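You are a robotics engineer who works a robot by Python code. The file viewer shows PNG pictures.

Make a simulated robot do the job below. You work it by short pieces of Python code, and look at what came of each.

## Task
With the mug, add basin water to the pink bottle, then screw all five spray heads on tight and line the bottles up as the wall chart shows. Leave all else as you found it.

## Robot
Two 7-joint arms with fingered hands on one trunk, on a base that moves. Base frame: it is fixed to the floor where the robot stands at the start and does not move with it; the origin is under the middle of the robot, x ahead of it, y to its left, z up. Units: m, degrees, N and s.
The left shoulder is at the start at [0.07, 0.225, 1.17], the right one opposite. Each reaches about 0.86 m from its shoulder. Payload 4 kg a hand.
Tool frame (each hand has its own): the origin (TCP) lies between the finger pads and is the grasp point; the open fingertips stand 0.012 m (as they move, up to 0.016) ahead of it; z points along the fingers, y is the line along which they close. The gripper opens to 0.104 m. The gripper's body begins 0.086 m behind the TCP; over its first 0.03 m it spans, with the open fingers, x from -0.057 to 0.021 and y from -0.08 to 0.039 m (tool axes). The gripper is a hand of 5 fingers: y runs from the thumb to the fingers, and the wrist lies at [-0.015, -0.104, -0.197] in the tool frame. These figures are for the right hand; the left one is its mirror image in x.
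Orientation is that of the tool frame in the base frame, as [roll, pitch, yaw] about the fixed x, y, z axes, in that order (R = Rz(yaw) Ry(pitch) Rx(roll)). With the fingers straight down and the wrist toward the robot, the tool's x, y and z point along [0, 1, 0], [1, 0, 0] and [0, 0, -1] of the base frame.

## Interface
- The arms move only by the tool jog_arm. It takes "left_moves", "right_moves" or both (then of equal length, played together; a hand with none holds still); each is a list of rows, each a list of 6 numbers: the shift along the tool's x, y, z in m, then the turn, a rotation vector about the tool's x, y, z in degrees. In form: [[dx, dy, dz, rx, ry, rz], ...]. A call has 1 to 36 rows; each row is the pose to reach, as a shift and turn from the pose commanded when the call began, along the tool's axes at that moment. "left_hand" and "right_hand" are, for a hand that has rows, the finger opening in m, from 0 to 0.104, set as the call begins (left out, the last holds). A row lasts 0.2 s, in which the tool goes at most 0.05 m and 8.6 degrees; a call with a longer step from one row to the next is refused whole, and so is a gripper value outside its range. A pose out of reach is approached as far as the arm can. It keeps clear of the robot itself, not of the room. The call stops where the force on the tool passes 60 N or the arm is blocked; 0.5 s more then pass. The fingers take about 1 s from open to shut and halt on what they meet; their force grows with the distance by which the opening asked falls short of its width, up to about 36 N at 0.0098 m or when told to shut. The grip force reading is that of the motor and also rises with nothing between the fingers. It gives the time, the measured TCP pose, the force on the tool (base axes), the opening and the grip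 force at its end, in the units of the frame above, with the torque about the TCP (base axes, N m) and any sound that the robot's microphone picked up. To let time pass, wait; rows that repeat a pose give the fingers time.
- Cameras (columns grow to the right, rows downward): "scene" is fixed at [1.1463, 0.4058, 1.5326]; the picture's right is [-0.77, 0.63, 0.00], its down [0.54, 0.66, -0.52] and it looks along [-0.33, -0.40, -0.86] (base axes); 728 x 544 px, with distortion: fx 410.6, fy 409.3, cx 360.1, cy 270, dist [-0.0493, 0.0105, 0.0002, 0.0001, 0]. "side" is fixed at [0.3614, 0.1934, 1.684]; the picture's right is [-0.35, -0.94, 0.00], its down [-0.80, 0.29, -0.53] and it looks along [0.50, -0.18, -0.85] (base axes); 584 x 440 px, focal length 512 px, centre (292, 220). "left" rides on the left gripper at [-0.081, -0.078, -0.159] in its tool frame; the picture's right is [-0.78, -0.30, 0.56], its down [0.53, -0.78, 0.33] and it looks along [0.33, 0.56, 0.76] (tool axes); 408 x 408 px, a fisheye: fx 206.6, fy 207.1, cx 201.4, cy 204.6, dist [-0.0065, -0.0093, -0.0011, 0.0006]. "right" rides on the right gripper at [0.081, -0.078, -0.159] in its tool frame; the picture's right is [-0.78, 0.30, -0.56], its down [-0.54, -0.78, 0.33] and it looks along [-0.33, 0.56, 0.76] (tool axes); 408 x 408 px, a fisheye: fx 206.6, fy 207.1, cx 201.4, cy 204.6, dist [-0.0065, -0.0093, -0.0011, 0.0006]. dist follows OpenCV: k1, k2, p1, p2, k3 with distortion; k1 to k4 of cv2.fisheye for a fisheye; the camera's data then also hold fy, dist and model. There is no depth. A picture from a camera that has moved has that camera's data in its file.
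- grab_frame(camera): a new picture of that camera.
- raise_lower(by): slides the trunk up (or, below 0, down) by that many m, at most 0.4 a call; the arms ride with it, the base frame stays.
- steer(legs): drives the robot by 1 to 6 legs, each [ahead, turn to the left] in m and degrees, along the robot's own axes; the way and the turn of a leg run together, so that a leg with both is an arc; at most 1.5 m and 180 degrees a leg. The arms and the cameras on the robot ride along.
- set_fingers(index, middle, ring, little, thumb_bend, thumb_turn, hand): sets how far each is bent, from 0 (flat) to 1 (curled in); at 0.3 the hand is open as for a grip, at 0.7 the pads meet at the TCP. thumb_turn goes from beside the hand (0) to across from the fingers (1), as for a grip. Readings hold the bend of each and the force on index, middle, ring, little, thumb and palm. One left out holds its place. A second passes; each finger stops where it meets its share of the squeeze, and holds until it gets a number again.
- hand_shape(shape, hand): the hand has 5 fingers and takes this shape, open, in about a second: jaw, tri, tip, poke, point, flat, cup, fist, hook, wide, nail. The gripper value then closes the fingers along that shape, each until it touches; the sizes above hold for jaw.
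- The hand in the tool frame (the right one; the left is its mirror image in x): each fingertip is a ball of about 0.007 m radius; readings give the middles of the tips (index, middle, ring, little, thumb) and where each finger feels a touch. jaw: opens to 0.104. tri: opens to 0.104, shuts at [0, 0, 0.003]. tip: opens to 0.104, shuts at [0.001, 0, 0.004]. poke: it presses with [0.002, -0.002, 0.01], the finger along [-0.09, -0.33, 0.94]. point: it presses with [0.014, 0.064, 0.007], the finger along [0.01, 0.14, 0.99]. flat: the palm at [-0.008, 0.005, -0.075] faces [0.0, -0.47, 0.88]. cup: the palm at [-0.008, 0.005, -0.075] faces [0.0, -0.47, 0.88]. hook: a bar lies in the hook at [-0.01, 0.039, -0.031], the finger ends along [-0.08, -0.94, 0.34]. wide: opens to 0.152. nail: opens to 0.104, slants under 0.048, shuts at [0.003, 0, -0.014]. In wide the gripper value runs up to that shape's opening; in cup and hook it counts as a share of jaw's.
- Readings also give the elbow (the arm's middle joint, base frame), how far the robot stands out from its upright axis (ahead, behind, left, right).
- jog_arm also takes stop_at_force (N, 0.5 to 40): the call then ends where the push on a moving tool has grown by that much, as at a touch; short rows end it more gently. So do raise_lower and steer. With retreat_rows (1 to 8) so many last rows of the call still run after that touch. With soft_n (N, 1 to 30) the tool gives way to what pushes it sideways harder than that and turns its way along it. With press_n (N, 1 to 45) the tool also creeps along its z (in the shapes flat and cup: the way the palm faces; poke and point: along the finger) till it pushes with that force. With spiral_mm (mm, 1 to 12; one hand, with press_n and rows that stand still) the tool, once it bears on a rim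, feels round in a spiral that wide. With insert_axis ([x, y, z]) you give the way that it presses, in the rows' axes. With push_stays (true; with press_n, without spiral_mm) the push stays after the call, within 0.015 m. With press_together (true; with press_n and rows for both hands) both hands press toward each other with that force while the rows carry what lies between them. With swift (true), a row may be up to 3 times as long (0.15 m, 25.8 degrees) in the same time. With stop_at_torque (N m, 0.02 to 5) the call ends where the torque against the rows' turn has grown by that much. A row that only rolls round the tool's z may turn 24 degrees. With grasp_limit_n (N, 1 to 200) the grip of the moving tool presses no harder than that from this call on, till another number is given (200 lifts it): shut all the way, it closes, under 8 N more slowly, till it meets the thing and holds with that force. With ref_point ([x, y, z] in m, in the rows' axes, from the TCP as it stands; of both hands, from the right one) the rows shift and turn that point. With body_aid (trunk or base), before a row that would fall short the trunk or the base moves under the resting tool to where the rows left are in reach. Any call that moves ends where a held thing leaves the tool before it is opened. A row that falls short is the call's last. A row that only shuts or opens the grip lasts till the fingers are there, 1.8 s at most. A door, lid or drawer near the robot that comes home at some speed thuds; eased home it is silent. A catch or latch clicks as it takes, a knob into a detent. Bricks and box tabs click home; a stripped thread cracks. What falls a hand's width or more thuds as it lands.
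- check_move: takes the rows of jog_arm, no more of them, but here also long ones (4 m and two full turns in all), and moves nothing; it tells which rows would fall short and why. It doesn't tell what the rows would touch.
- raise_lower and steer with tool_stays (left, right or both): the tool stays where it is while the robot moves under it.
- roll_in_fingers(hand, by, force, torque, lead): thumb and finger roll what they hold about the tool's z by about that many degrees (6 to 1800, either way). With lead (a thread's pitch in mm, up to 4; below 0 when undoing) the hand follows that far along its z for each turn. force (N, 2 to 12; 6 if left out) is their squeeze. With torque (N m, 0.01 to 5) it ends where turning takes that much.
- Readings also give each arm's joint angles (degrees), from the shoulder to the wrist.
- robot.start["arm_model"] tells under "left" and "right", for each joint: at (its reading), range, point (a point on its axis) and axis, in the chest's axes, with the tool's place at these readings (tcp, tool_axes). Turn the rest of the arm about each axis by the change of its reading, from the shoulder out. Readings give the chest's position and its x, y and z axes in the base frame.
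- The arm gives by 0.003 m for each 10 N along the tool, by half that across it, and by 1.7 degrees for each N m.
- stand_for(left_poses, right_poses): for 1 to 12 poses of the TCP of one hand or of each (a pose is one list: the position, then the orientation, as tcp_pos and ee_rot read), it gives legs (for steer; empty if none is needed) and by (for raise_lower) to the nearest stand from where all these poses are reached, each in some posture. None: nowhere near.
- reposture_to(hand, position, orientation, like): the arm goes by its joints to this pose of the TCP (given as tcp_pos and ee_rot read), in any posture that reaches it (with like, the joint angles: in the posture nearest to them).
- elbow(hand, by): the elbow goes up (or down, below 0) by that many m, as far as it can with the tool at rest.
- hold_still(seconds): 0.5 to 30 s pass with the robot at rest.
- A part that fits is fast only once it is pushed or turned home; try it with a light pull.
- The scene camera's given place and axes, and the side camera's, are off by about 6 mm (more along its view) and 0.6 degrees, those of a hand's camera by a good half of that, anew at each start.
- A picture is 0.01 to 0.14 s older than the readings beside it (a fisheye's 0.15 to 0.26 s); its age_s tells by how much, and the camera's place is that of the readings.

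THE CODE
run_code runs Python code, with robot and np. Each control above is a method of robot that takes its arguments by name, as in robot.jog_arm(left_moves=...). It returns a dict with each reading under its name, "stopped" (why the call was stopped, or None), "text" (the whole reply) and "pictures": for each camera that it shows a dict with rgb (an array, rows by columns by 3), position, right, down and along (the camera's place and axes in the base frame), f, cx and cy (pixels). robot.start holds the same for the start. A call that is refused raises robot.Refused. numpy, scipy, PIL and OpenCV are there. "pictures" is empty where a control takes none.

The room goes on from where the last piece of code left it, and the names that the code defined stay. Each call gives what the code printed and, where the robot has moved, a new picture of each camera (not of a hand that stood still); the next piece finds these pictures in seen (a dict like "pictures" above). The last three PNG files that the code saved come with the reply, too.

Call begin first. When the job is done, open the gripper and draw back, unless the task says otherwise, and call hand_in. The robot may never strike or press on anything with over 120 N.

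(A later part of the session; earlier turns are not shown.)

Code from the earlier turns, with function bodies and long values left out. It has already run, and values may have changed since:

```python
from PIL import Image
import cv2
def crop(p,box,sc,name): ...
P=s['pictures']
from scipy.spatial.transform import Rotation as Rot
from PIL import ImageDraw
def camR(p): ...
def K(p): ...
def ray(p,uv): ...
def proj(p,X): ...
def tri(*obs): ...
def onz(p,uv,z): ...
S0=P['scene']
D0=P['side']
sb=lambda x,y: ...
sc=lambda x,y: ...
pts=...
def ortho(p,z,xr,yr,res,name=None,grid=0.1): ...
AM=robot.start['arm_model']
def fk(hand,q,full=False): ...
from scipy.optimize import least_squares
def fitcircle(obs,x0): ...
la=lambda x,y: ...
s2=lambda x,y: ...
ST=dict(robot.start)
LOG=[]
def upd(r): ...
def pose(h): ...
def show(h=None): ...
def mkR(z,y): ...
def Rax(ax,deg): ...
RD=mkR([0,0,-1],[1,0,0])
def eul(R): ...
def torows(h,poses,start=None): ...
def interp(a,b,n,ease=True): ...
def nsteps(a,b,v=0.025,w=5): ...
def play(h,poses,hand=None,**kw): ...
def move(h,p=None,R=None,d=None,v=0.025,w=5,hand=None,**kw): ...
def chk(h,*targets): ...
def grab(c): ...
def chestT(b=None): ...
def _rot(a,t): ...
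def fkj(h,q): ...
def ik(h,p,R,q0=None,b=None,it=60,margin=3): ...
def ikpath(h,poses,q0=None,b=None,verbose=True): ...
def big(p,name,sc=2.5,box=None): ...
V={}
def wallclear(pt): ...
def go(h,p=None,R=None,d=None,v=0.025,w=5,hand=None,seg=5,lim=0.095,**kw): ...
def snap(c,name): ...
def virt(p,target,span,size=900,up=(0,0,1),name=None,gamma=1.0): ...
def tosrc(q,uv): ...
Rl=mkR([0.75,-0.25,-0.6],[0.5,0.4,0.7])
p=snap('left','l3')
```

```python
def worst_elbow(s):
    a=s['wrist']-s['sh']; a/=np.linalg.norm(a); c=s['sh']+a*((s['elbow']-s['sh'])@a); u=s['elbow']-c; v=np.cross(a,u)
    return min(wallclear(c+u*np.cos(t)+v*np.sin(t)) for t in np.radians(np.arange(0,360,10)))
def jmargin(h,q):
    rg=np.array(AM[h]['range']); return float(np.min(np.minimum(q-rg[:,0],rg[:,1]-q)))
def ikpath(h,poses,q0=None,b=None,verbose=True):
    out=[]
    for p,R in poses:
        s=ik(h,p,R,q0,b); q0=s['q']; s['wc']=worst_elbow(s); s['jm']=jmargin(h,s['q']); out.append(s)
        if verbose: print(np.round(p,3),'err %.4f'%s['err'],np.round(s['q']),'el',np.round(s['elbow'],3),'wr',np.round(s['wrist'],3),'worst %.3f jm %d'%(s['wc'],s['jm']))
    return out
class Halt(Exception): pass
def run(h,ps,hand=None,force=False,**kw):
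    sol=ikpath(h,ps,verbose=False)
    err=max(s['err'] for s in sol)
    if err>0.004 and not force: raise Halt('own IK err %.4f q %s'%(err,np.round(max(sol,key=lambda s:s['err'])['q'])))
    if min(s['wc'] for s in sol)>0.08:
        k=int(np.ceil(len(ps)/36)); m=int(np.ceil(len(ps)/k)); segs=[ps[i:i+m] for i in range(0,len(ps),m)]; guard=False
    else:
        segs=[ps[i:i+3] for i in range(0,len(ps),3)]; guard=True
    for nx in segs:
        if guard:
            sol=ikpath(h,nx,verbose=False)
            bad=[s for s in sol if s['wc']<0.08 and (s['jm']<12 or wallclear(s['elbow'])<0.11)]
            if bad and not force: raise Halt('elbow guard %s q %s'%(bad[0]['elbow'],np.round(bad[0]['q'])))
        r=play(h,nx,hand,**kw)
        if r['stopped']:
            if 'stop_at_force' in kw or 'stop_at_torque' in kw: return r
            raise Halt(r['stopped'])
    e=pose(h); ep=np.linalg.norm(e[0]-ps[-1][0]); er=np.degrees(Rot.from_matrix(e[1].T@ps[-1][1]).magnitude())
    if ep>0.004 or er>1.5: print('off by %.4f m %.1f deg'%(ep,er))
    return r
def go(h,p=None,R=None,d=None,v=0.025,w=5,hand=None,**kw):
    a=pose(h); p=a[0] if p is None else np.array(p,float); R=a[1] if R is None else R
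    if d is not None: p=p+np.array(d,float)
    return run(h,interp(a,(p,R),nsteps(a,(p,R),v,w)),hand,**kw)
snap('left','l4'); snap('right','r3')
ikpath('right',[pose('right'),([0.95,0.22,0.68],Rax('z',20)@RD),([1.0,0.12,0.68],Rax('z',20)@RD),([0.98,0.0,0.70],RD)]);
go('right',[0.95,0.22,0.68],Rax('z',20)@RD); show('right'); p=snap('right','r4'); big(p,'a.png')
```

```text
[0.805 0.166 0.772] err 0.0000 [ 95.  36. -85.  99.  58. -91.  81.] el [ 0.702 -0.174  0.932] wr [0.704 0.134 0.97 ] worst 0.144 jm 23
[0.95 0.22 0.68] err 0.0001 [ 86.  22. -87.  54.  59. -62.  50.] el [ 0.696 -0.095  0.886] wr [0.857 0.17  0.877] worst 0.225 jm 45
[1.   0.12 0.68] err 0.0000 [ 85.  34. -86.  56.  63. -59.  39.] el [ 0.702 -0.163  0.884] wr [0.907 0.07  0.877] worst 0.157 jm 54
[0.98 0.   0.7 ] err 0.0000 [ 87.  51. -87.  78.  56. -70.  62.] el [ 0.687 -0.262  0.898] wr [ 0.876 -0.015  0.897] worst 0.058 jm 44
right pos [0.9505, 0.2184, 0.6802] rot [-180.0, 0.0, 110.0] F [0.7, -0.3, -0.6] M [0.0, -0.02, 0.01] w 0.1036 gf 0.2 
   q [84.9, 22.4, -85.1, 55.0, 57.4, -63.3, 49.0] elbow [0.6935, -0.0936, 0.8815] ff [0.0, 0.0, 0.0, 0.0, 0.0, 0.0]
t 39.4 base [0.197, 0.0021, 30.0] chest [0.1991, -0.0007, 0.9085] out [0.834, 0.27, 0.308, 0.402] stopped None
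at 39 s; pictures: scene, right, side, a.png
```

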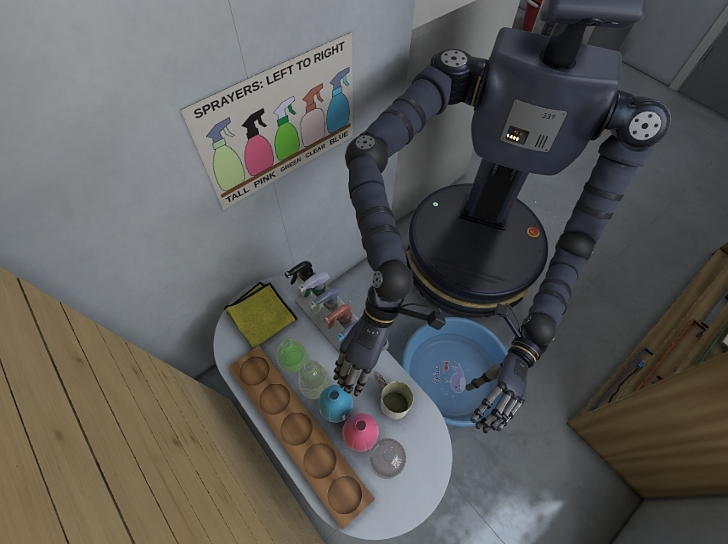

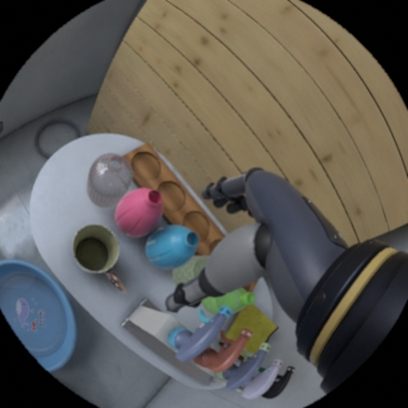

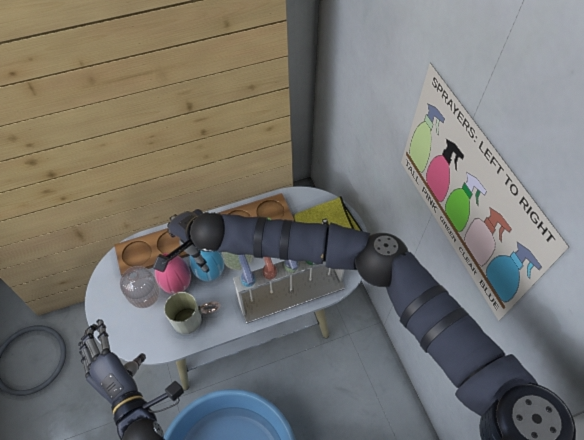

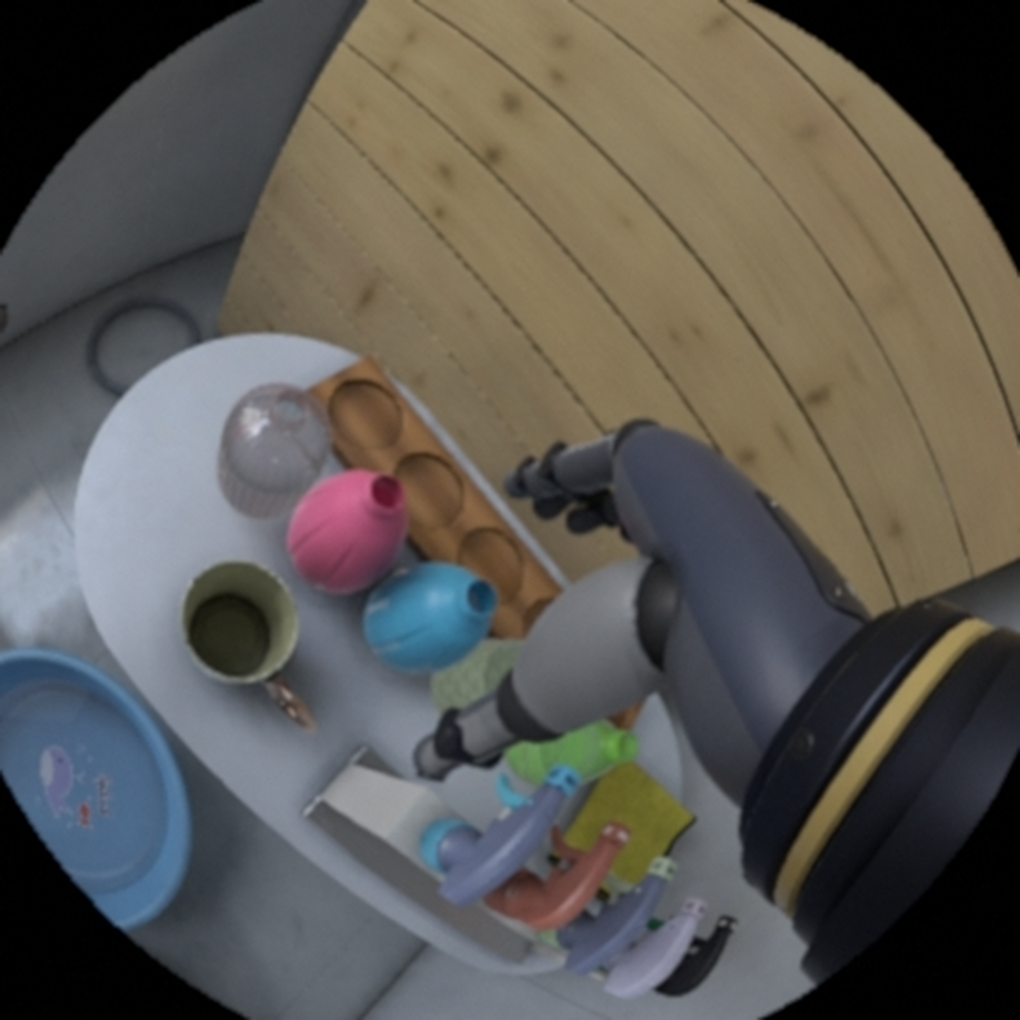

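```python
go('right',[1.0,0.14,0.70],Rax('z',20)@RD); snap('right','r5')
V['S']=dict(S0,cam='scene'); V['D']=dict(D0,cam='side'); V['l0']=dict(P['left'],cam='left'); V['r0']=dict(P['right'],cam='right')
def plane(p,c,eu,ev,half,res):
    n=int(round(half[0]/res)); m=int(round(half[1]/res)); a,b=np.meshgrid(np.arange(-n,n+1)*res,np.arange(-m,m+1)*res)
    W=np.array(c)+a[...,None]*np.array(eu)+b[...,None]*np.array(ev); u=proj(p,W.reshape(-1,3)).astype(np.float32)
    cc=(W.reshape(-1,3)-p['position'])@camR(p); u[cc[:,2]<0.02]=-10
    if p.get('model')!='fisheye': u[np.hypot(cc[:,0],cc[:,1])>1.5*cc[:,2]]=-10
    return cv2.remap(p['rgb'],u[:,0].reshape(a.shape),u[:,1].reshape(a.shape),cv2.INTER_CUBIC)
def mont(ims,cols,name,labels=None):
    h=max(i.shape[0] for i in ims);w=max(i.shape[1] for i in ims); rows=-(-len(ims)//cols)
    M=Image.new('RGB',(w*cols,h*rows)); d=ImageDraw.Draw(M)
    for k,i in enumerate(ims):
        M.paste(Image.fromarray(i),((k%cols)*w,(k//cols)*h))
        if labels: d.text(((k%cols)*w+3,(k//cols)*h+3),str(labels[k]),fill=(255,255,0))
    M.save(name)
names=['S','D','l0','l1','l2','l3','l4','r0','r1','r3','r4','r5']
mont([plane(V[n],[1.295,0.25,0.7],[0,-1,0],[0,0,-1],(0.5,0.4),0.0025) for n in names],3,'a.png',names)
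```

```text
at 41 s; pictures: scene, right, side, a.png
```

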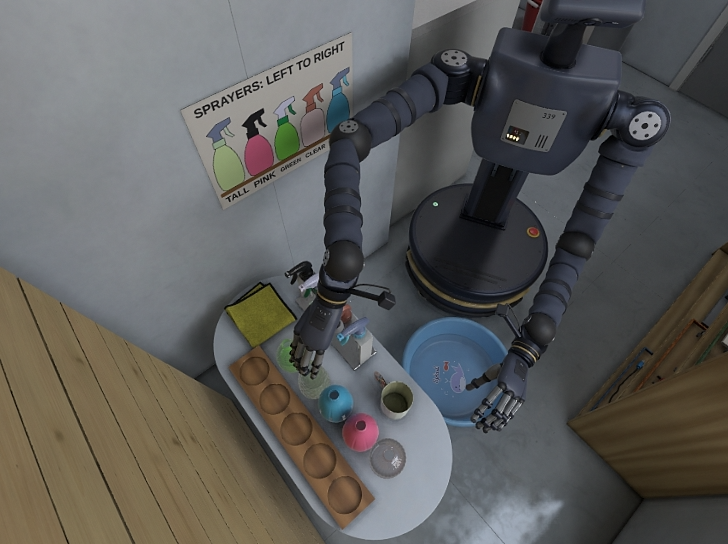

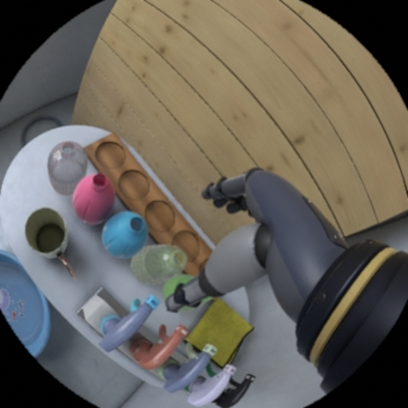

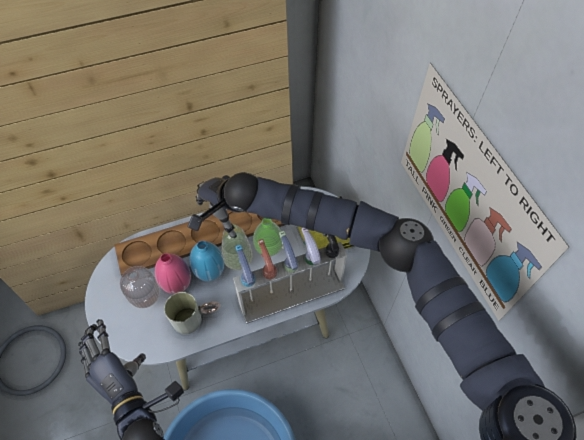

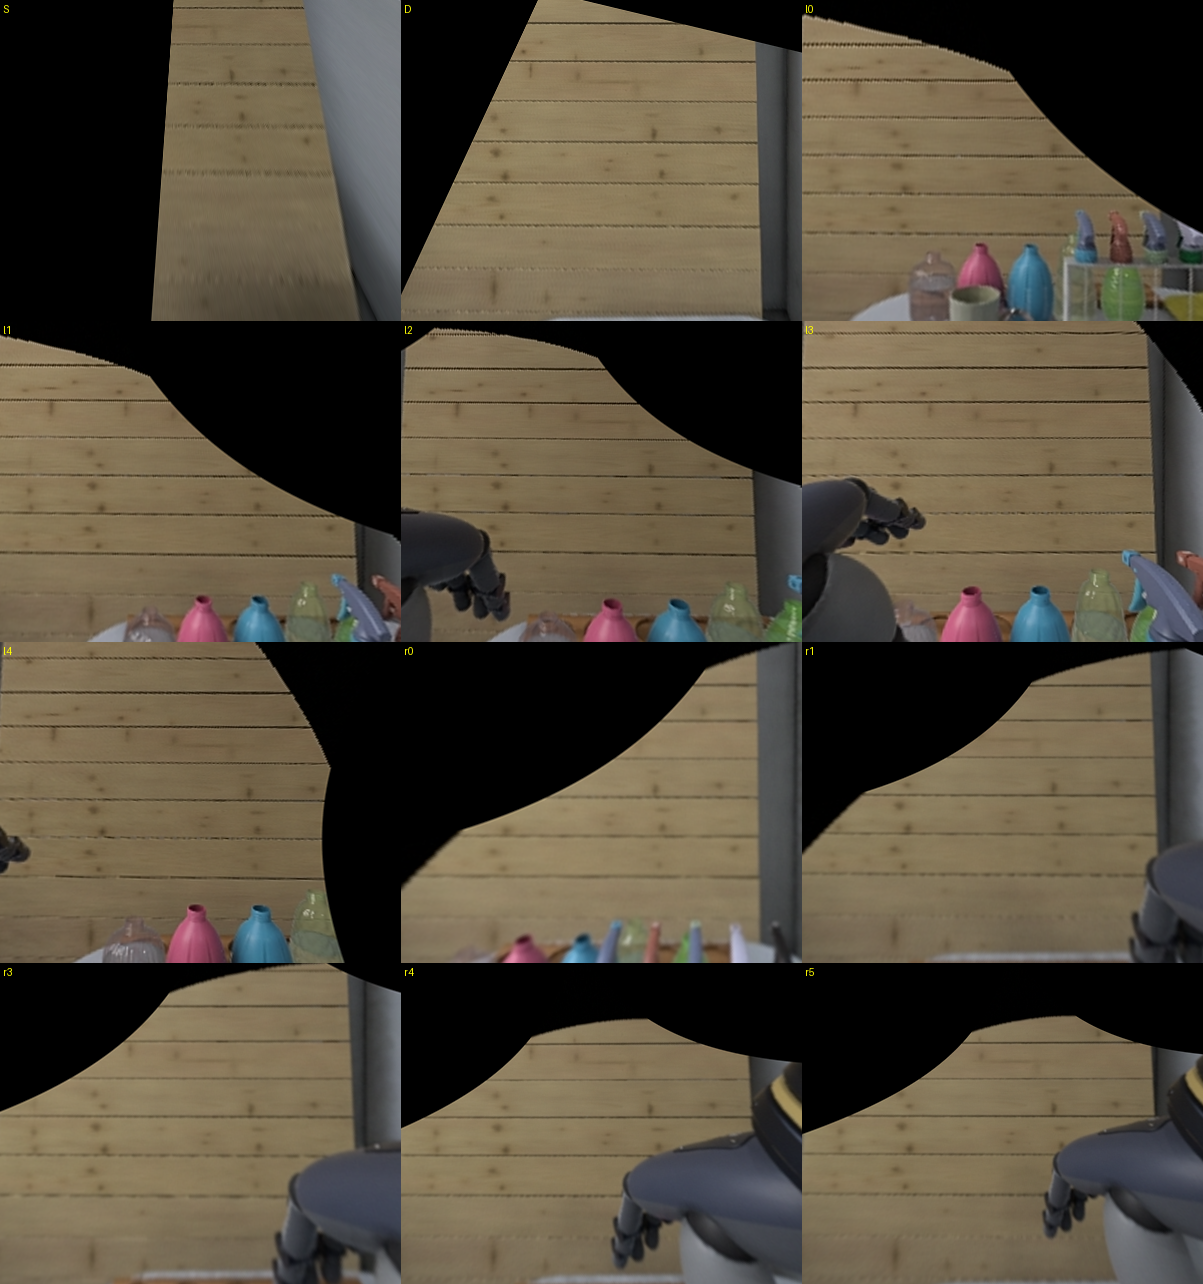

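```python
F={'pink':[1.0315,0.2769,0.5576],'blue':[1.0367,0.1836,0.5557],'rackN':[0.856,0.1319,0.4157],'boardL':[1.1973,0.4115,0.4239],'noz':[0.9525,0.104,0.636],'fish':[0.5848,0.2482,0.01]}
names=['S','D','l1','l2','l3','l4','r1','r3','r4','r5']
TQ={}
def tiles(F,names,span,size,name,gamma=0.8):
    ims=[];lab=[]
    for f,X in F.items():
        for n in names:
            q=virt(V[n],X,span,size,up=(1,0,1),gamma=gamma); TQ[f,n]=q; im=q['rgb'].copy()
            c=size//2; im[c,c-2:c+3]=255; im[c-2:c+3,c]=255
            ims.append(im); lab.append(f+' '+n)
    mont(ims,len(names),name,lab)
tiles(F,names[:5],0.06,200,'a.png'); tiles(F,names[5:],0.06,200,'b.png')
```

```text
at 41 s; pictures: a.png, b.png
```

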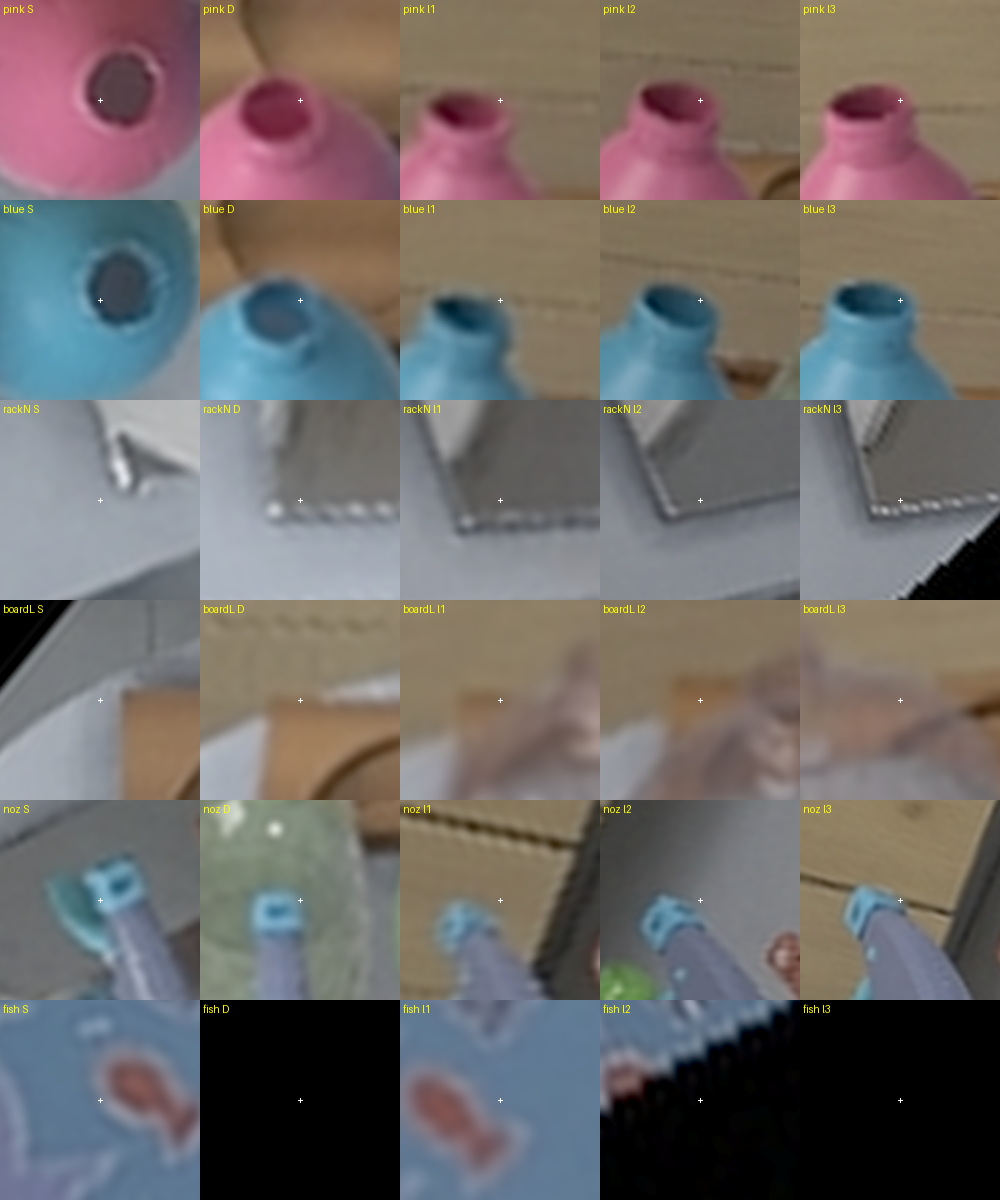

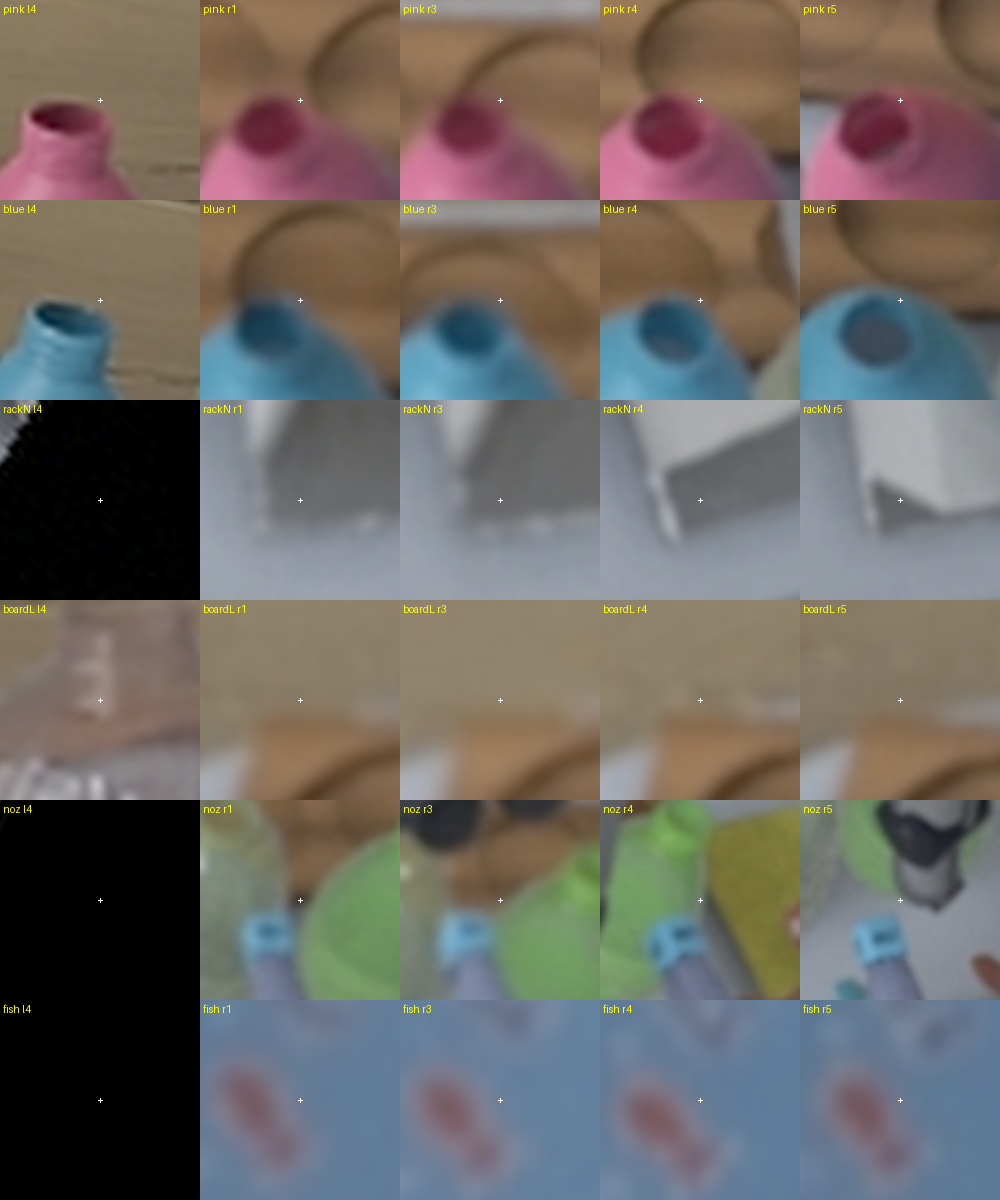

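```python
picks={'pink':dict(S=(121,89),D=(77,110),l1=(64,110),l2=(76,101),l3=(68,103),l4=(66,117),r1=(70,127),r3=(68,126),r4=(69,128),r5=(75,127)),
'blue':dict(S=(119,88),D=(78,111),l1=(66,113),l2=(76,104),l3=(70,100),l4=(70,118),r1=(70,129),r3=(68,128),r4=(74,131),r5=(76,132)),
'rackN':dict(S=(126,88),D=(73,112),l1=(63,122),l2=(70,117),l3=(73,111),r1=(61,128),r3=(65,132),r4=(75,138),r5=(72,131)),
'boardL':dict(S=(123,92),D=(69,99),l1=(60,92),l2=(70,77),r1=(58,112),r3=(62,114),r4=(60,110),r5=(66,113)),
'noz':dict(S=(119,85),D=(78,110),l1=(66,115),l2=(70,108),l3=(74,96),r1=(68,131),r3=(69,129),r4=(80,134),r5=(82,136)),
'fish':dict(S=(136,87),l1=(40,104),r1=(46,98),r3=(47,106),r4=(49,116),r5=(56,107))}
OBS=[]
for f,d in picks.items():
    for n,uv in d.items(): OBS.append((f,n,tosrc(TQ[f,n],uv)))
for k in ['board R far','board R near','black noz','cloth c','hole1','hole3','hole5','mug rim']:
    a,b=pts[k]; OBS+= [(k,'S',np.array(sb(*a))),(k,'D',np.array(sc(*b)))]
for k,(a,b) in {'chartTL':((180.3,110),(431,64)),'chartTR':((351.3,32),(568.5,246)),'chartBL':((223.3,209.5),(401.5,161)),'chartBR':((352.5,136),(499,319))}.items(): OBS+=[(k,'S',np.array(a)),(k,'D',np.array(b))]
CAL={c:np.zeros(6) for c in('scene','side','left','right')}
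def cal(p,x=None,c=None):
    if p.get('calibrated'): p=p['raw']
    x=CAL[c or p['cam']] if x is None else x
    R=camR(p); R2=R@Rot.from_rotvec(x[3:]).as_matrix(); q=dict(p); q['position']=np.array(p['position'])+R@x[:3]
    q['right'],q['down'],q['along']=R2.T; q['calibrated']=True; q['raw']=p; return q
def BA(OBS,extra=None):
    fs=sorted({o[0] for o in OBS}); cams=['scene','side','left','right']; vs=sorted({o[1] for o in OBS if V[o[1]]['cam'] in('left','right')})
    X0=np.array([tri(*[(cal(V[n]),uv) for f,n,uv in OBS if f==ff])[0] for ff in fs])
    def res(x,rep=False):
        C=x[:24].reshape(4,6); X=x[24:24+3*len(fs)].reshape(-1,3); E=x[24+3*len(fs):].reshape(-1,6); out=[]; pc={}
        for n in {o[1] for o in OBS}:
            xx=C[cams.index(V[n]['cam'])]+(E[vs.index(n)] if n in vs else 0); pc[n]=cal(V[n],xx)
        for f,n,uv in OBS:
            e=proj(pc[n],X[fs.index(f)])-uv; out+=list(e/0.4)
            if rep and np.abs(e).max()>0.9: print(f,n,e)
        sg=np.array([[.006]*3+[.0105]*3]*2+[[.0033]*3+[.006]*3]*2); out+=list((C/sg).ravel())
        out+=list((E/np.array([.0008]*3+[.0015]*3)).ravel())
        if extra: out+=extra(C,X,fs)
        return np.array(out)
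    x0=np.r_[np.array([CAL[c] for c in cams]).ravel(),X0.ravel(),np.zeros(6*len(vs))]
    r=least_squares(res,x0,x_scale=0.003,loss='soft_l1',f_scale=2); res(r.x,True)
    sd=np.sqrt(np.diag(np.linalg.inv(r.jac.T@r.jac)))
    for i,c in enumerate(cams): CAL[c]=r.x[6*i:6*i+6]; print(c,CAL[c],'sd',sd[6*i:6*i+6])
    X=r.x[24:24+3*len(fs)].reshape(-1,3)
    for i,f in enumerate(fs): print(f,X[i],sd[24+3*i:27+3*i])
    print('rms',np.sqrt(np.mean(r.fun**2))); return dict(zip(fs,X))
XF=BA(OBS)
ims=[]
for n in('l4','r5'):
    p=cal(V[n]); pp,RR=V[n]['tool']
    for i in(0,4):
        q=virt(p,pp+RR@V[n]['tips'][i],0.05,400,up=RR@[0,0,1.],gamma=0.6); im=Image.fromarray(q['rgb']); d=ImageDraw.Draw(im); d.ellipse([200-56,200-56,256,256],outline=(255,0,0)); ims.append(np.array(im))
mont(ims,4,'a.png')
```

```text
noz l2 [ 0.3213 -0.9469]
scene [ 0.0045 -0.0009  0.0034 -0.0078  0.0081  0.0016] sd [0.0034 0.0036 0.0036 0.0035 0.0035 0.0033]
side [-0.0003 -0.0003 -0.0004 -0.0014  0.0027  0.006 ] sd [0.0042 0.0042 0.0042 0.0035 0.0034 0.0036]
left [ 0.0013  0.0016 -0.0023  0.0052  0.007  -0.0047] sd [0.0017 0.0019 0.0019 0.0032 0.0031 0.0034]
right [ 0.0054 -0.0019 -0.     -0.0036  0.0029 -0.0005] sd [0.0019 0.0019 0.0019 0.0033 0.0032 0.0029]
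black noz [ 0.9467 -0.1086  0.6309] [0.0026 0.0026 0.0035]
blue [1.0328 0.188  0.5543] [0.0022 0.0019 0.0026]
board R far [ 1.1944 -0.0843  0.4266] [0.0034 0.003  0.0048]
board R near [ 1.0986 -0.0863  0.4206] [0.0031 0.0029 0.0047]
boardL [1.1943 0.4162 0.4295] [0.0028 0.0023 0.0032]
chartBL [ 0.9845 -0.3164  0.7225] [0.0032 0.0035 0.004 ]
chartBR [ 0.5634 -0.3171  0.7222] [0.0031 0.0036 0.0041]
chartTL [ 0.9829 -0.3193  1.0184] [0.0031 0.0035 0.0032]
chartTR [ 0.5624 -0.3171  1.0214] [0.0032 0.0036 0.0034]
cloth c [ 1.1136 -0.2389  0.4399] [0.0034 0.0035 0.0051]
fish [0.5853 0.2578 0.0162] [0.0029 0.0029 0.0082]
hole1 [1.1454 0.3634 0.4264] [0.0027 0.0023 0.0041]
hole3 [1.1472 0.1664 0.4261] [0.0028 0.0024 0.0042]
hole5 [ 1.1471 -0.0309  0.4257] [0.0031 0.0028 0.0046]
mug rim [0.9114 0.2816 0.5112] [0.0021 0.002  0.0035]
noz [0.9488 0.1089 0.634 ] [0.0021 0.0019 0.0023]
pink [1.0283 0.2816 0.5562] [0.0022 0.0019 0.0025]
rackN [0.851  0.1377 0.414 ] [0.0021 0.0021 0.0034]
rms 0.542749419914202
at 41 s; pictures: a.png
```

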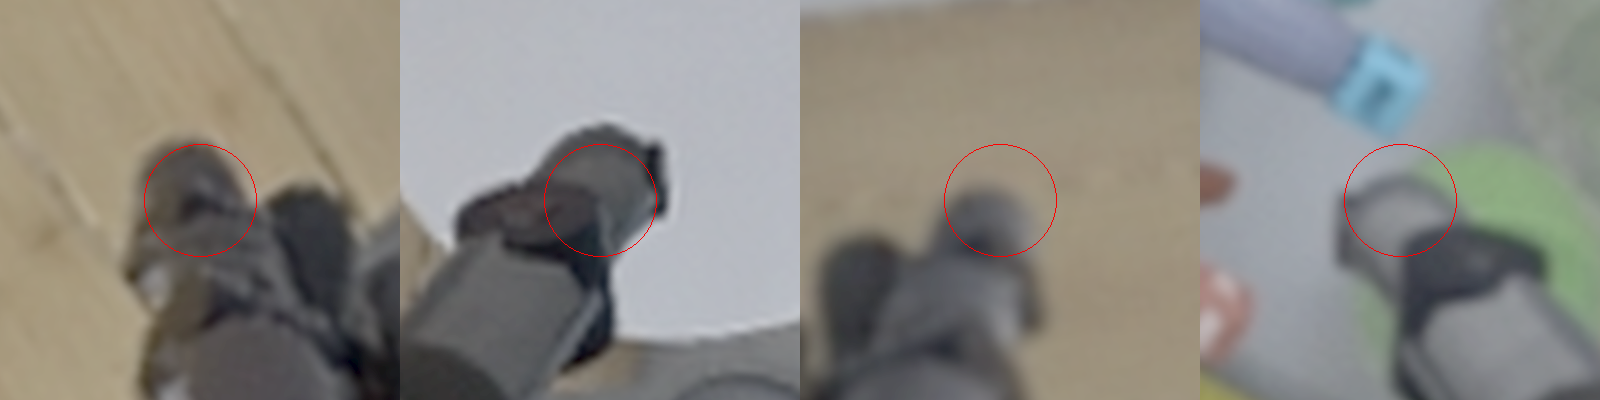

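```python
for n in V:
    if 'tool' in V[n]:
        pp,RR=V[n]['tool']; print(n,RR.T@(V[n]['position']-pp),np.degrees(Rot.from_matrix(RR.T@camR(V[n])).as_rotvec()))
TIPOBS=[]
for (n,i),uv in {('l4',0):(190,188),('l4',4):(203,182),('r5',0):(185,234),('r5',4):(192,228)}.items():
    p=cal(V[n]); pp,RR=V[n]['tool']; q=virt(p,pp+RR@V[n]['tips'][i],0.05,400,up=RR@[0,0,1.]); TIPOBS.append((n,i,tosrc(q,uv)))
def extra(C,X,fs):
    out=[]
    for n,i,uv in TIPOBS:
        p=cal(V[n],C[['scene','side','left','right'].index(V[n]['cam'])]); pp,RR=V[n]['tool']
        out+=list((proj(p,pp+RR@V[n]['tips'][i])-uv)/1.0)
    return out
XF=BA(OBS,extra); print(extra(np.array([CAL[c] for c in ['scene','side','left','right']]),0,0))
```

```text
r1 [ 0.0793 -0.0789 -0.1593] [-38.4505  38.6486 143.5236]
l1 [-0.0817 -0.0788 -0.1603] [ -38.658   -38.2581 -143.6698]
l2 [-0.0815 -0.0762 -0.1602] [ -38.4597  -38.3481 -143.6453]
r2 [ 0.0822 -0.0776 -0.1597] [-38.4235  38.587  143.8025]
l3 [-0.0828 -0.0777 -0.1586] [ -38.5403  -38.5276 -143.5754]
l4 [-0.0816 -0.078  -0.1569] [ -38.7736  -38.3235 -143.5385]
r3 [ 0.0805 -0.0767 -0.1595] [-38.5337  38.5724 143.662 ]
r4 [ 0.0818 -0.0776 -0.1605] [-38.6084  38.4726 143.6138]
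r5 [ 0.0807 -0.0791 -0.1603] [-38.6961  38.511  143.593 ]
noz l2 [ 0.4227 -0.943 ]
scene [ 0.0059 -0.0002  0.0056 -0.0094  0.0092  0.0017] sd [0.0033 0.0034 0.0034 0.0034 0.0034 0.0032]
side [-0.0021  0.0013  0.002  -0.0022  0.0022  0.0073] sd [0.0041 0.004  0.0041 0.0034 0.0033 0.0035]
left [-0.0003  0.0017 -0.001   0.0029  0.007  -0.0011] sd [0.0008 0.001  0.0011 0.003  0.003  0.0027]
right [ 0.0022 -0.0024  0.001  -0.0035  0.0021  0.0007] sd [0.0009 0.001  0.0013 0.0032 0.003  0.0027]
black noz [ 0.9456 -0.1055  0.6292] [0.0018 0.0019 0.003 ]
blue [1.0317 0.1906 0.5531] [0.0015 0.0009 0.0018]
board R far [ 1.193  -0.0813  0.425 ] [0.0026 0.0023 0.0043]
board R near [ 1.0973 -0.0832  0.419 ] [0.0023 0.0022 0.0041]
boardL [1.1932 0.4184 0.4285] [0.0023 0.0014 0.0025]
chartBL [ 0.9832 -0.3131  0.7203] [0.0024 0.0029 0.0035]
chartBR [ 0.5628 -0.3136  0.7199] [0.0025 0.003  0.0037]
chartTL [ 0.9815 -0.3163  1.0159] [0.0024 0.0031 0.003 ]
chartTR [ 0.5619 -0.314   1.0187] [0.0027 0.0031 0.0031]
cloth c [ 1.1121 -0.2356  0.4381] [0.0026 0.0029 0.0045]
fish [0.5845 0.2614 0.0134] [0.0022 0.0022 0.0075]
hole1 [1.1443 0.3658 0.4254] [0.0022 0.0014 0.0036]
hole3 [1.146  0.1691 0.4249] [0.0022 0.0015 0.0036]
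hole5 [ 1.1458 -0.0279  0.4241] [0.0024 0.002  0.004 ]
mug rim [0.9106 0.2841 0.5103] [0.0015 0.0012 0.003 ]
noz [0.9478 0.1118 0.6326] [0.0012 0.0009 0.0016]
pink [1.0272 0.2839 0.5552] [0.0015 0.0009 0.0017]
rackN [0.8504 0.1408 0.413 ] [0.0013 0.0012 0.0026]
rms 0.568528489946002
[np.float64(-0.3255323384734936), np.float64(-0.4247299129874875), np.float64(-0.20967038377062863), np.float64(-0.21082773066467553), np.float64(-1.1596406551677774), np.float64(1.11858921281069), np.float64(-0.10789377316191917), np.float64(-0.5648650035772675)]
at 41 s; pictures: none, as the robot has not moved
```

```python
def circ(c,r,n=(0,0,1),N=48):
    n=np.array(n,float);n/=np.linalg.norm(n); u=np.cross(n,[1,0,0] if abs(n[0])<.9 else [0,1,0]);u/=np.linalg.norm(u);v=np.cross(n,u); t=np.linspace(0,2*np.pi,N+1)
    return np.array(c)+r*(np.cos(t)[:,None]*u+np.sin(t)[:,None]*v)
def over(p,target,span,size,lines=(),dots=(),up=(0,0,1),gamma=0.8):
    if isinstance(p,str): p=V[p]
    q=virt(cal(p),target,span,size,up=up,gamma=gamma); im=Image.fromarray(q['rgb']); d=ImageDraw.Draw(im)
    cols=[(255,0,0),(255,255,0),(0,255,255),(0,255,0),(255,0,255),(255,255,255)]
    for k,L in enumerate(lines): d.line([tuple(x) for x in proj(q,L)],fill=cols[k%6],width=1)
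    for k,X in enumerate(dots):
        u=proj(q,X); d.ellipse([u[0]-2,u[1]-2,u[0]+2,u[1]+2],fill=cols[k%6])
    q['img']=np.array(im); return q
mx,my=0.9106,0.2841
L=[circ([mx,my,0.510],0.04),circ([mx,my,0.41],0.036),circ([mx,my-0.066,0.465],0.024,(1,0,0))]
Q=[over(n,[mx,my-0.02,0.46],0.18,500,L,up=(0.3,0,1)) for n in('l2','l3','l4','r4','r5','S')]
mont([q['img'] for q in Q],3,'a.png')
px,py=1.0272,0.2839
L=[circ([px,py,0.555],0.0125),circ([px,py,0.538],0.0135),circ([px,py,0.47],0.04),circ([px,py,0.41],0.028)]
Q2=[over(n,[px,py,0.49],0.18,500,L,up=(0.3,0,1)) for n in('l2','l3','l4','r4','r5','S')]
mont([q['img'] for q in Q2],3,'b.png')
```

```text
at 41 s; pictures: a.png, b.png
```

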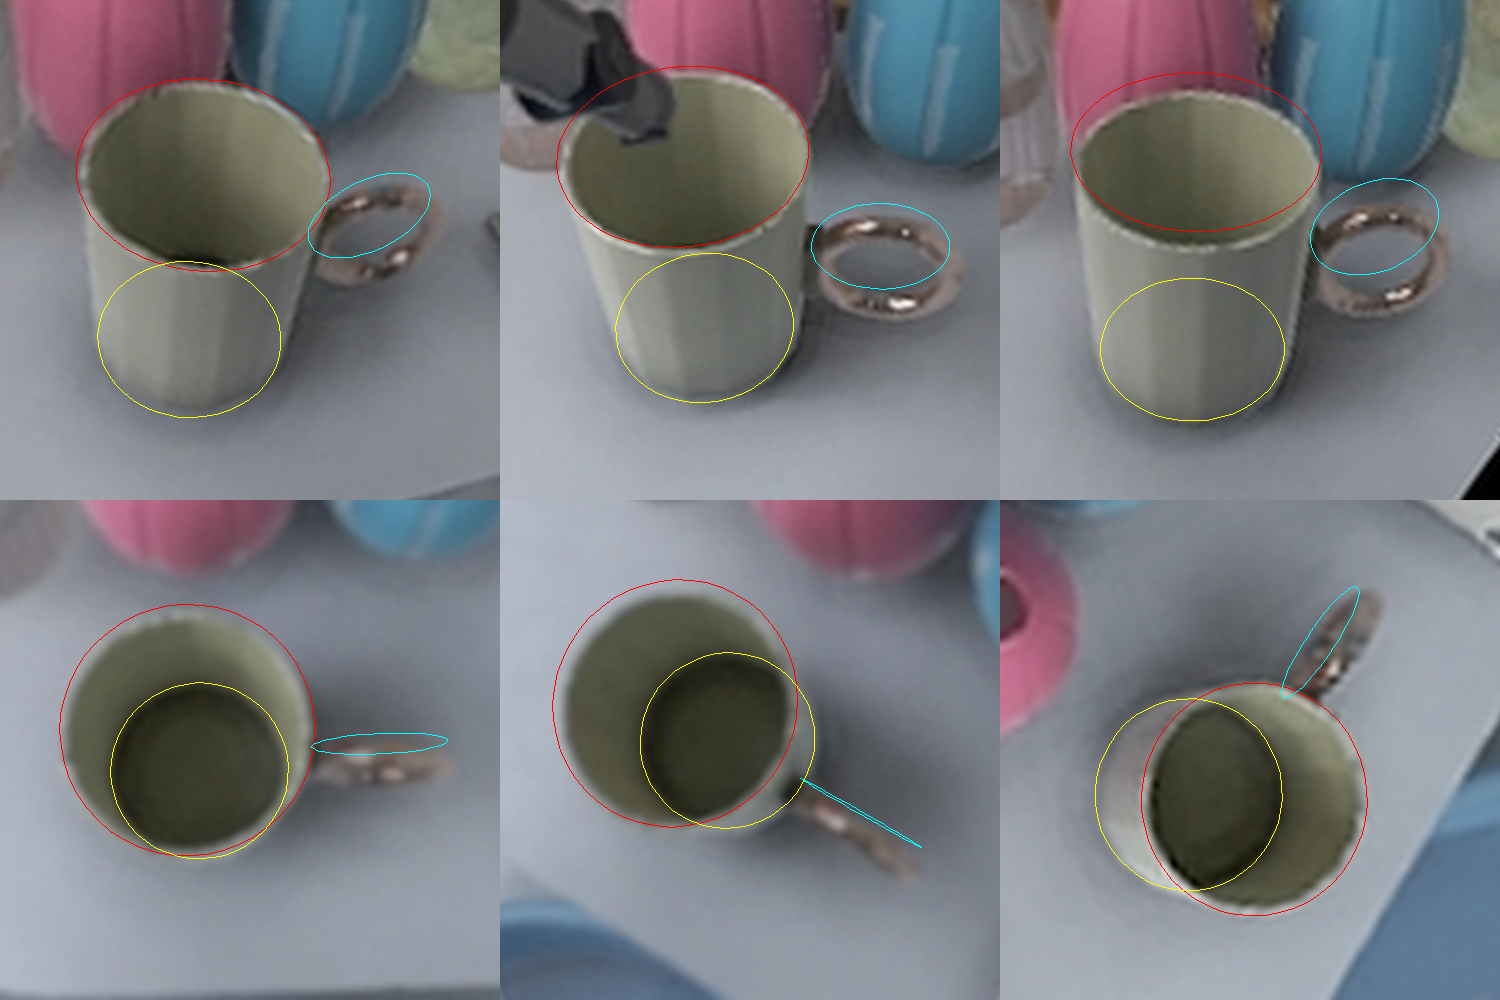

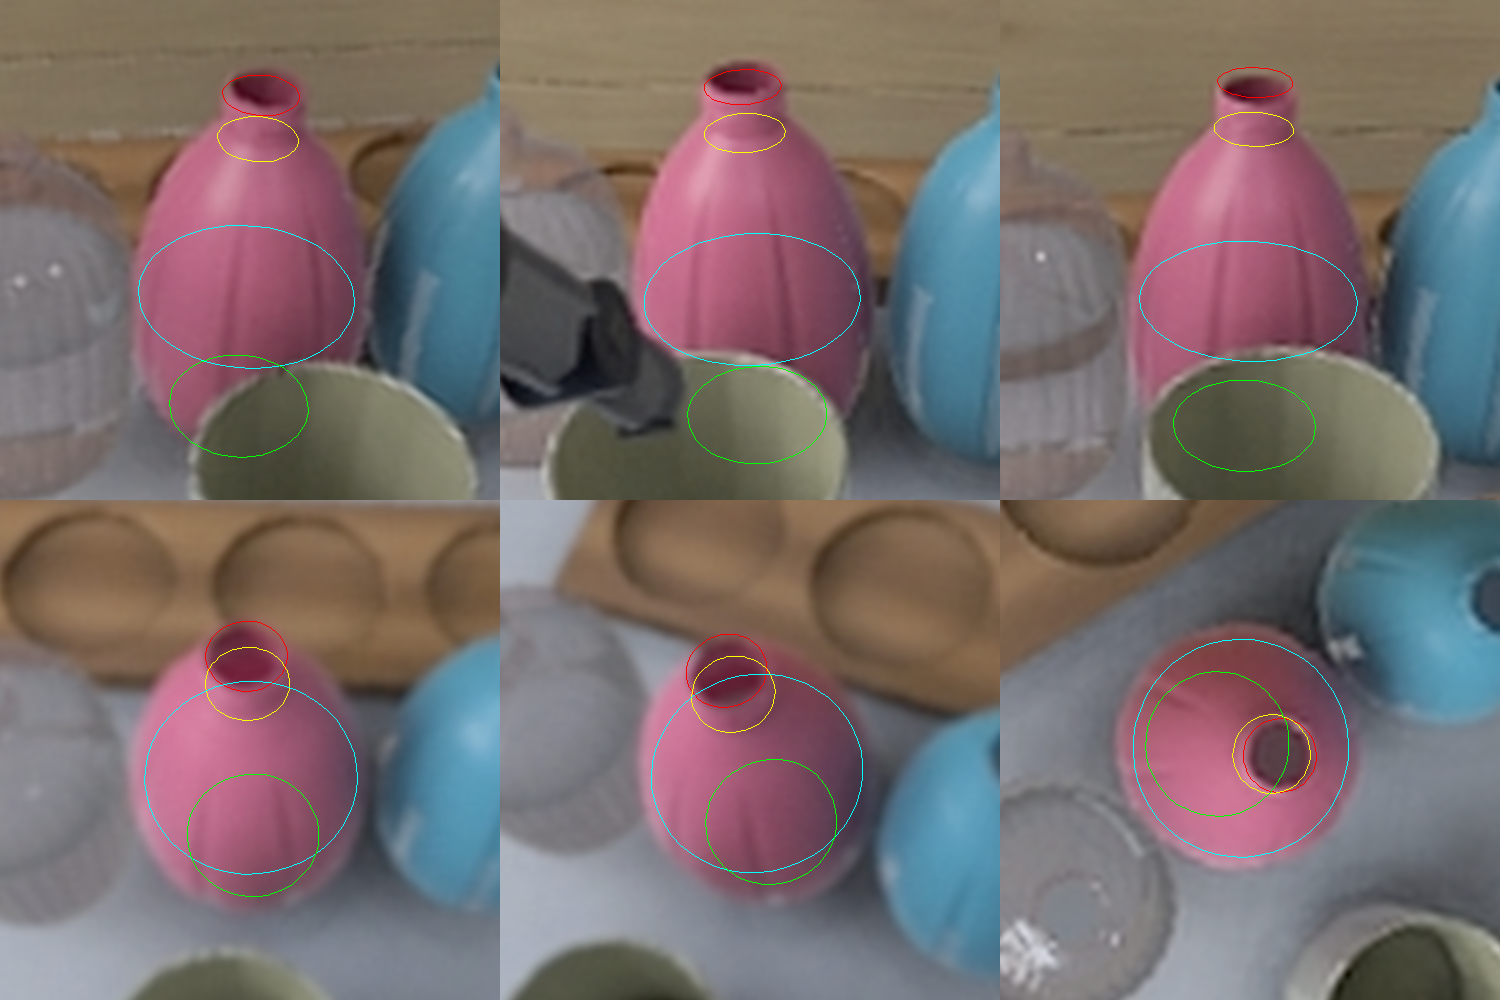

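```python
go('right',[0.86,0.22,0.72],Rax('z',30)@RD)
def hold(h,n=2,hand=None,**kw):
    a={h+'_moves':[[0,0,0,0,0,0]]*n}
    if hand is not None: a[h+'_hand']=float(hand)
    r=upd(robot.jog_arm(**a,**kw))
    if r['stopped']: print('STOPPED',r['stopped'])
    return r
ims=[]
for sh in('tri','tip','nail'):
    upd(robot.hand_shape(shape=sh,hand='right')); print(sh,ST['right_fingertips'],ST['right_bend'])
    for w in(0.045,0.027):
        hold('right',1,w); print(' ',w,ST['right_gripper_width'],ST['right_fingertips'],ST['right_bend'])
    p=snap('left','tmp'); ims.append(over('tmp',pose('right')[0]+[0,0,0.04],0.25,450)['img'])
    p=snap('scene','tmp'); ims.append(over('tmp',pose('right')[0]+[0,0,0.04],0.25,450)['img'])
    p=snap('right','tmp'); ims.append(over('tmp',pose('right')[0]+[0,0,0.02],0.25,450)['img'])
mont(ims,3,'a.png'); show('right')
```

```text
tri [[0.0093, 0.0578, 0.0029], [-0.0095, 0.0586, 0.0039], [-0.0247, -0.0066, -0.0516], [-0.0366, -0.0092, -0.0579], [0.0002, -0.0593, 0.0018]] [0.31, 0.3, 0.93, 0.93, 0.3, 0.97]
  0.045 0.0453 [[0.0088, 0.0293, 0.0037], [-0.009, 0.0287, 0.0033], [-0.0255, -0.0071, -0.055], [-0.0369, -0.0074, -0.0618], [-0.0001, -0.0286, 0.0034]] [0.53, 0.53, 0.95, 0.96, 0.52, 1.0]
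  0.027 0.0255 [[0.0089, 0.0211, 0.0038], [-0.0094, 0.0205, 0.0033], [-0.0255, -0.0071, -0.055], [-0.0359, -0.0079, -0.0607], [0.0, -0.021, 0.0036]] [0.59, 0.6, 0.95, 0.96, 0.61, 1.0]
tip [[0.0013, 0.0571, 0.003], [-0.0089, -0.003, -0.0454], [-0.0255, -0.0071, -0.055], [-0.0359, -0.0079, -0.0607], [0.0004, -0.0576, 0.0019]] [0.31, 0.92, 0.95, 0.96, 0.34, 0.97]
  0.045 0.0419 [[-0.0001, 0.029, 0.0046], [-0.0091, -0.0038, -0.0478], [-0.0255, -0.0074, -0.0557], [-0.0353, -0.0086, -0.0616], [-0.0005, -0.03, 0.0035]] [0.52, 0.93, 0.95, 0.96, 0.54, 1.0]
  0.027 0.0239 [[0.0, 0.0197, 0.0042], [-0.0093, -0.0045, -0.0479], [-0.0248, -0.0065, -0.0545], [-0.0373, -0.008, -0.0619], [0.0004, -0.0204, 0.0028]] [0.59, 0.93, 0.95, 0.96, 0.61, 1.0]
nail [[-0.0003, 0.0574, 0.0023], [-0.0088, -0.0041, -0.0469], [-0.0248, -0.0065, -0.0545], [-0.0368, -0.009, -0.061], [0.0003, -0.0577, 0.0019]] [0.32, 0.93, 0.95, 0.96, 0.34, 0.98]
  0.045 0.0452 [[0.0013, 0.0297, -0.014], [-0.0088, -0.0041, -0.0469], [-0.0248, -0.0065, -0.0545], [-0.0367, -0.008, -0.0619], [0.0007, -0.0301, -0.0149]] [0.61, 0.93, 0.95, 0.96, 0.4, 1.0]
  0.027 0.0256 [[0.0024, 0.0184, -0.0141], [-0.0093, -0.0039, -0.0479], [-0.0255, -0.0069, -0.056], [-0.0367, -0.008, -0.0619], [0.0018, -0.0198, -0.0151]] [0.72, 0.94, 0.96, 0.97, 0.5, 1.0]
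right pos [0.8607, 0.22, 0.7191] rot [179.8, 0.0, 119.9] F [-0.4, 0.0, 1.0] M [-0.01, 0.02, 0.01] w 0.0256 gf 0.1 
   q [88.9, 31.2, -86.4, 81.1, 59.0, -69.6, 54.8] elbow [0.7029, -0.1474, 0.9027] ff [0.0, 0.0, 0.0, 0.1, 0.0, 0.1]
t 53.8 base [0.197, 0.0021, 30.0] chest [0.1993, 0.0008, 0.9053] out [0.804, 0.27, 0.308, 0.449] stopped None
at 54 s; pictures: scene, right, side, a.png
```

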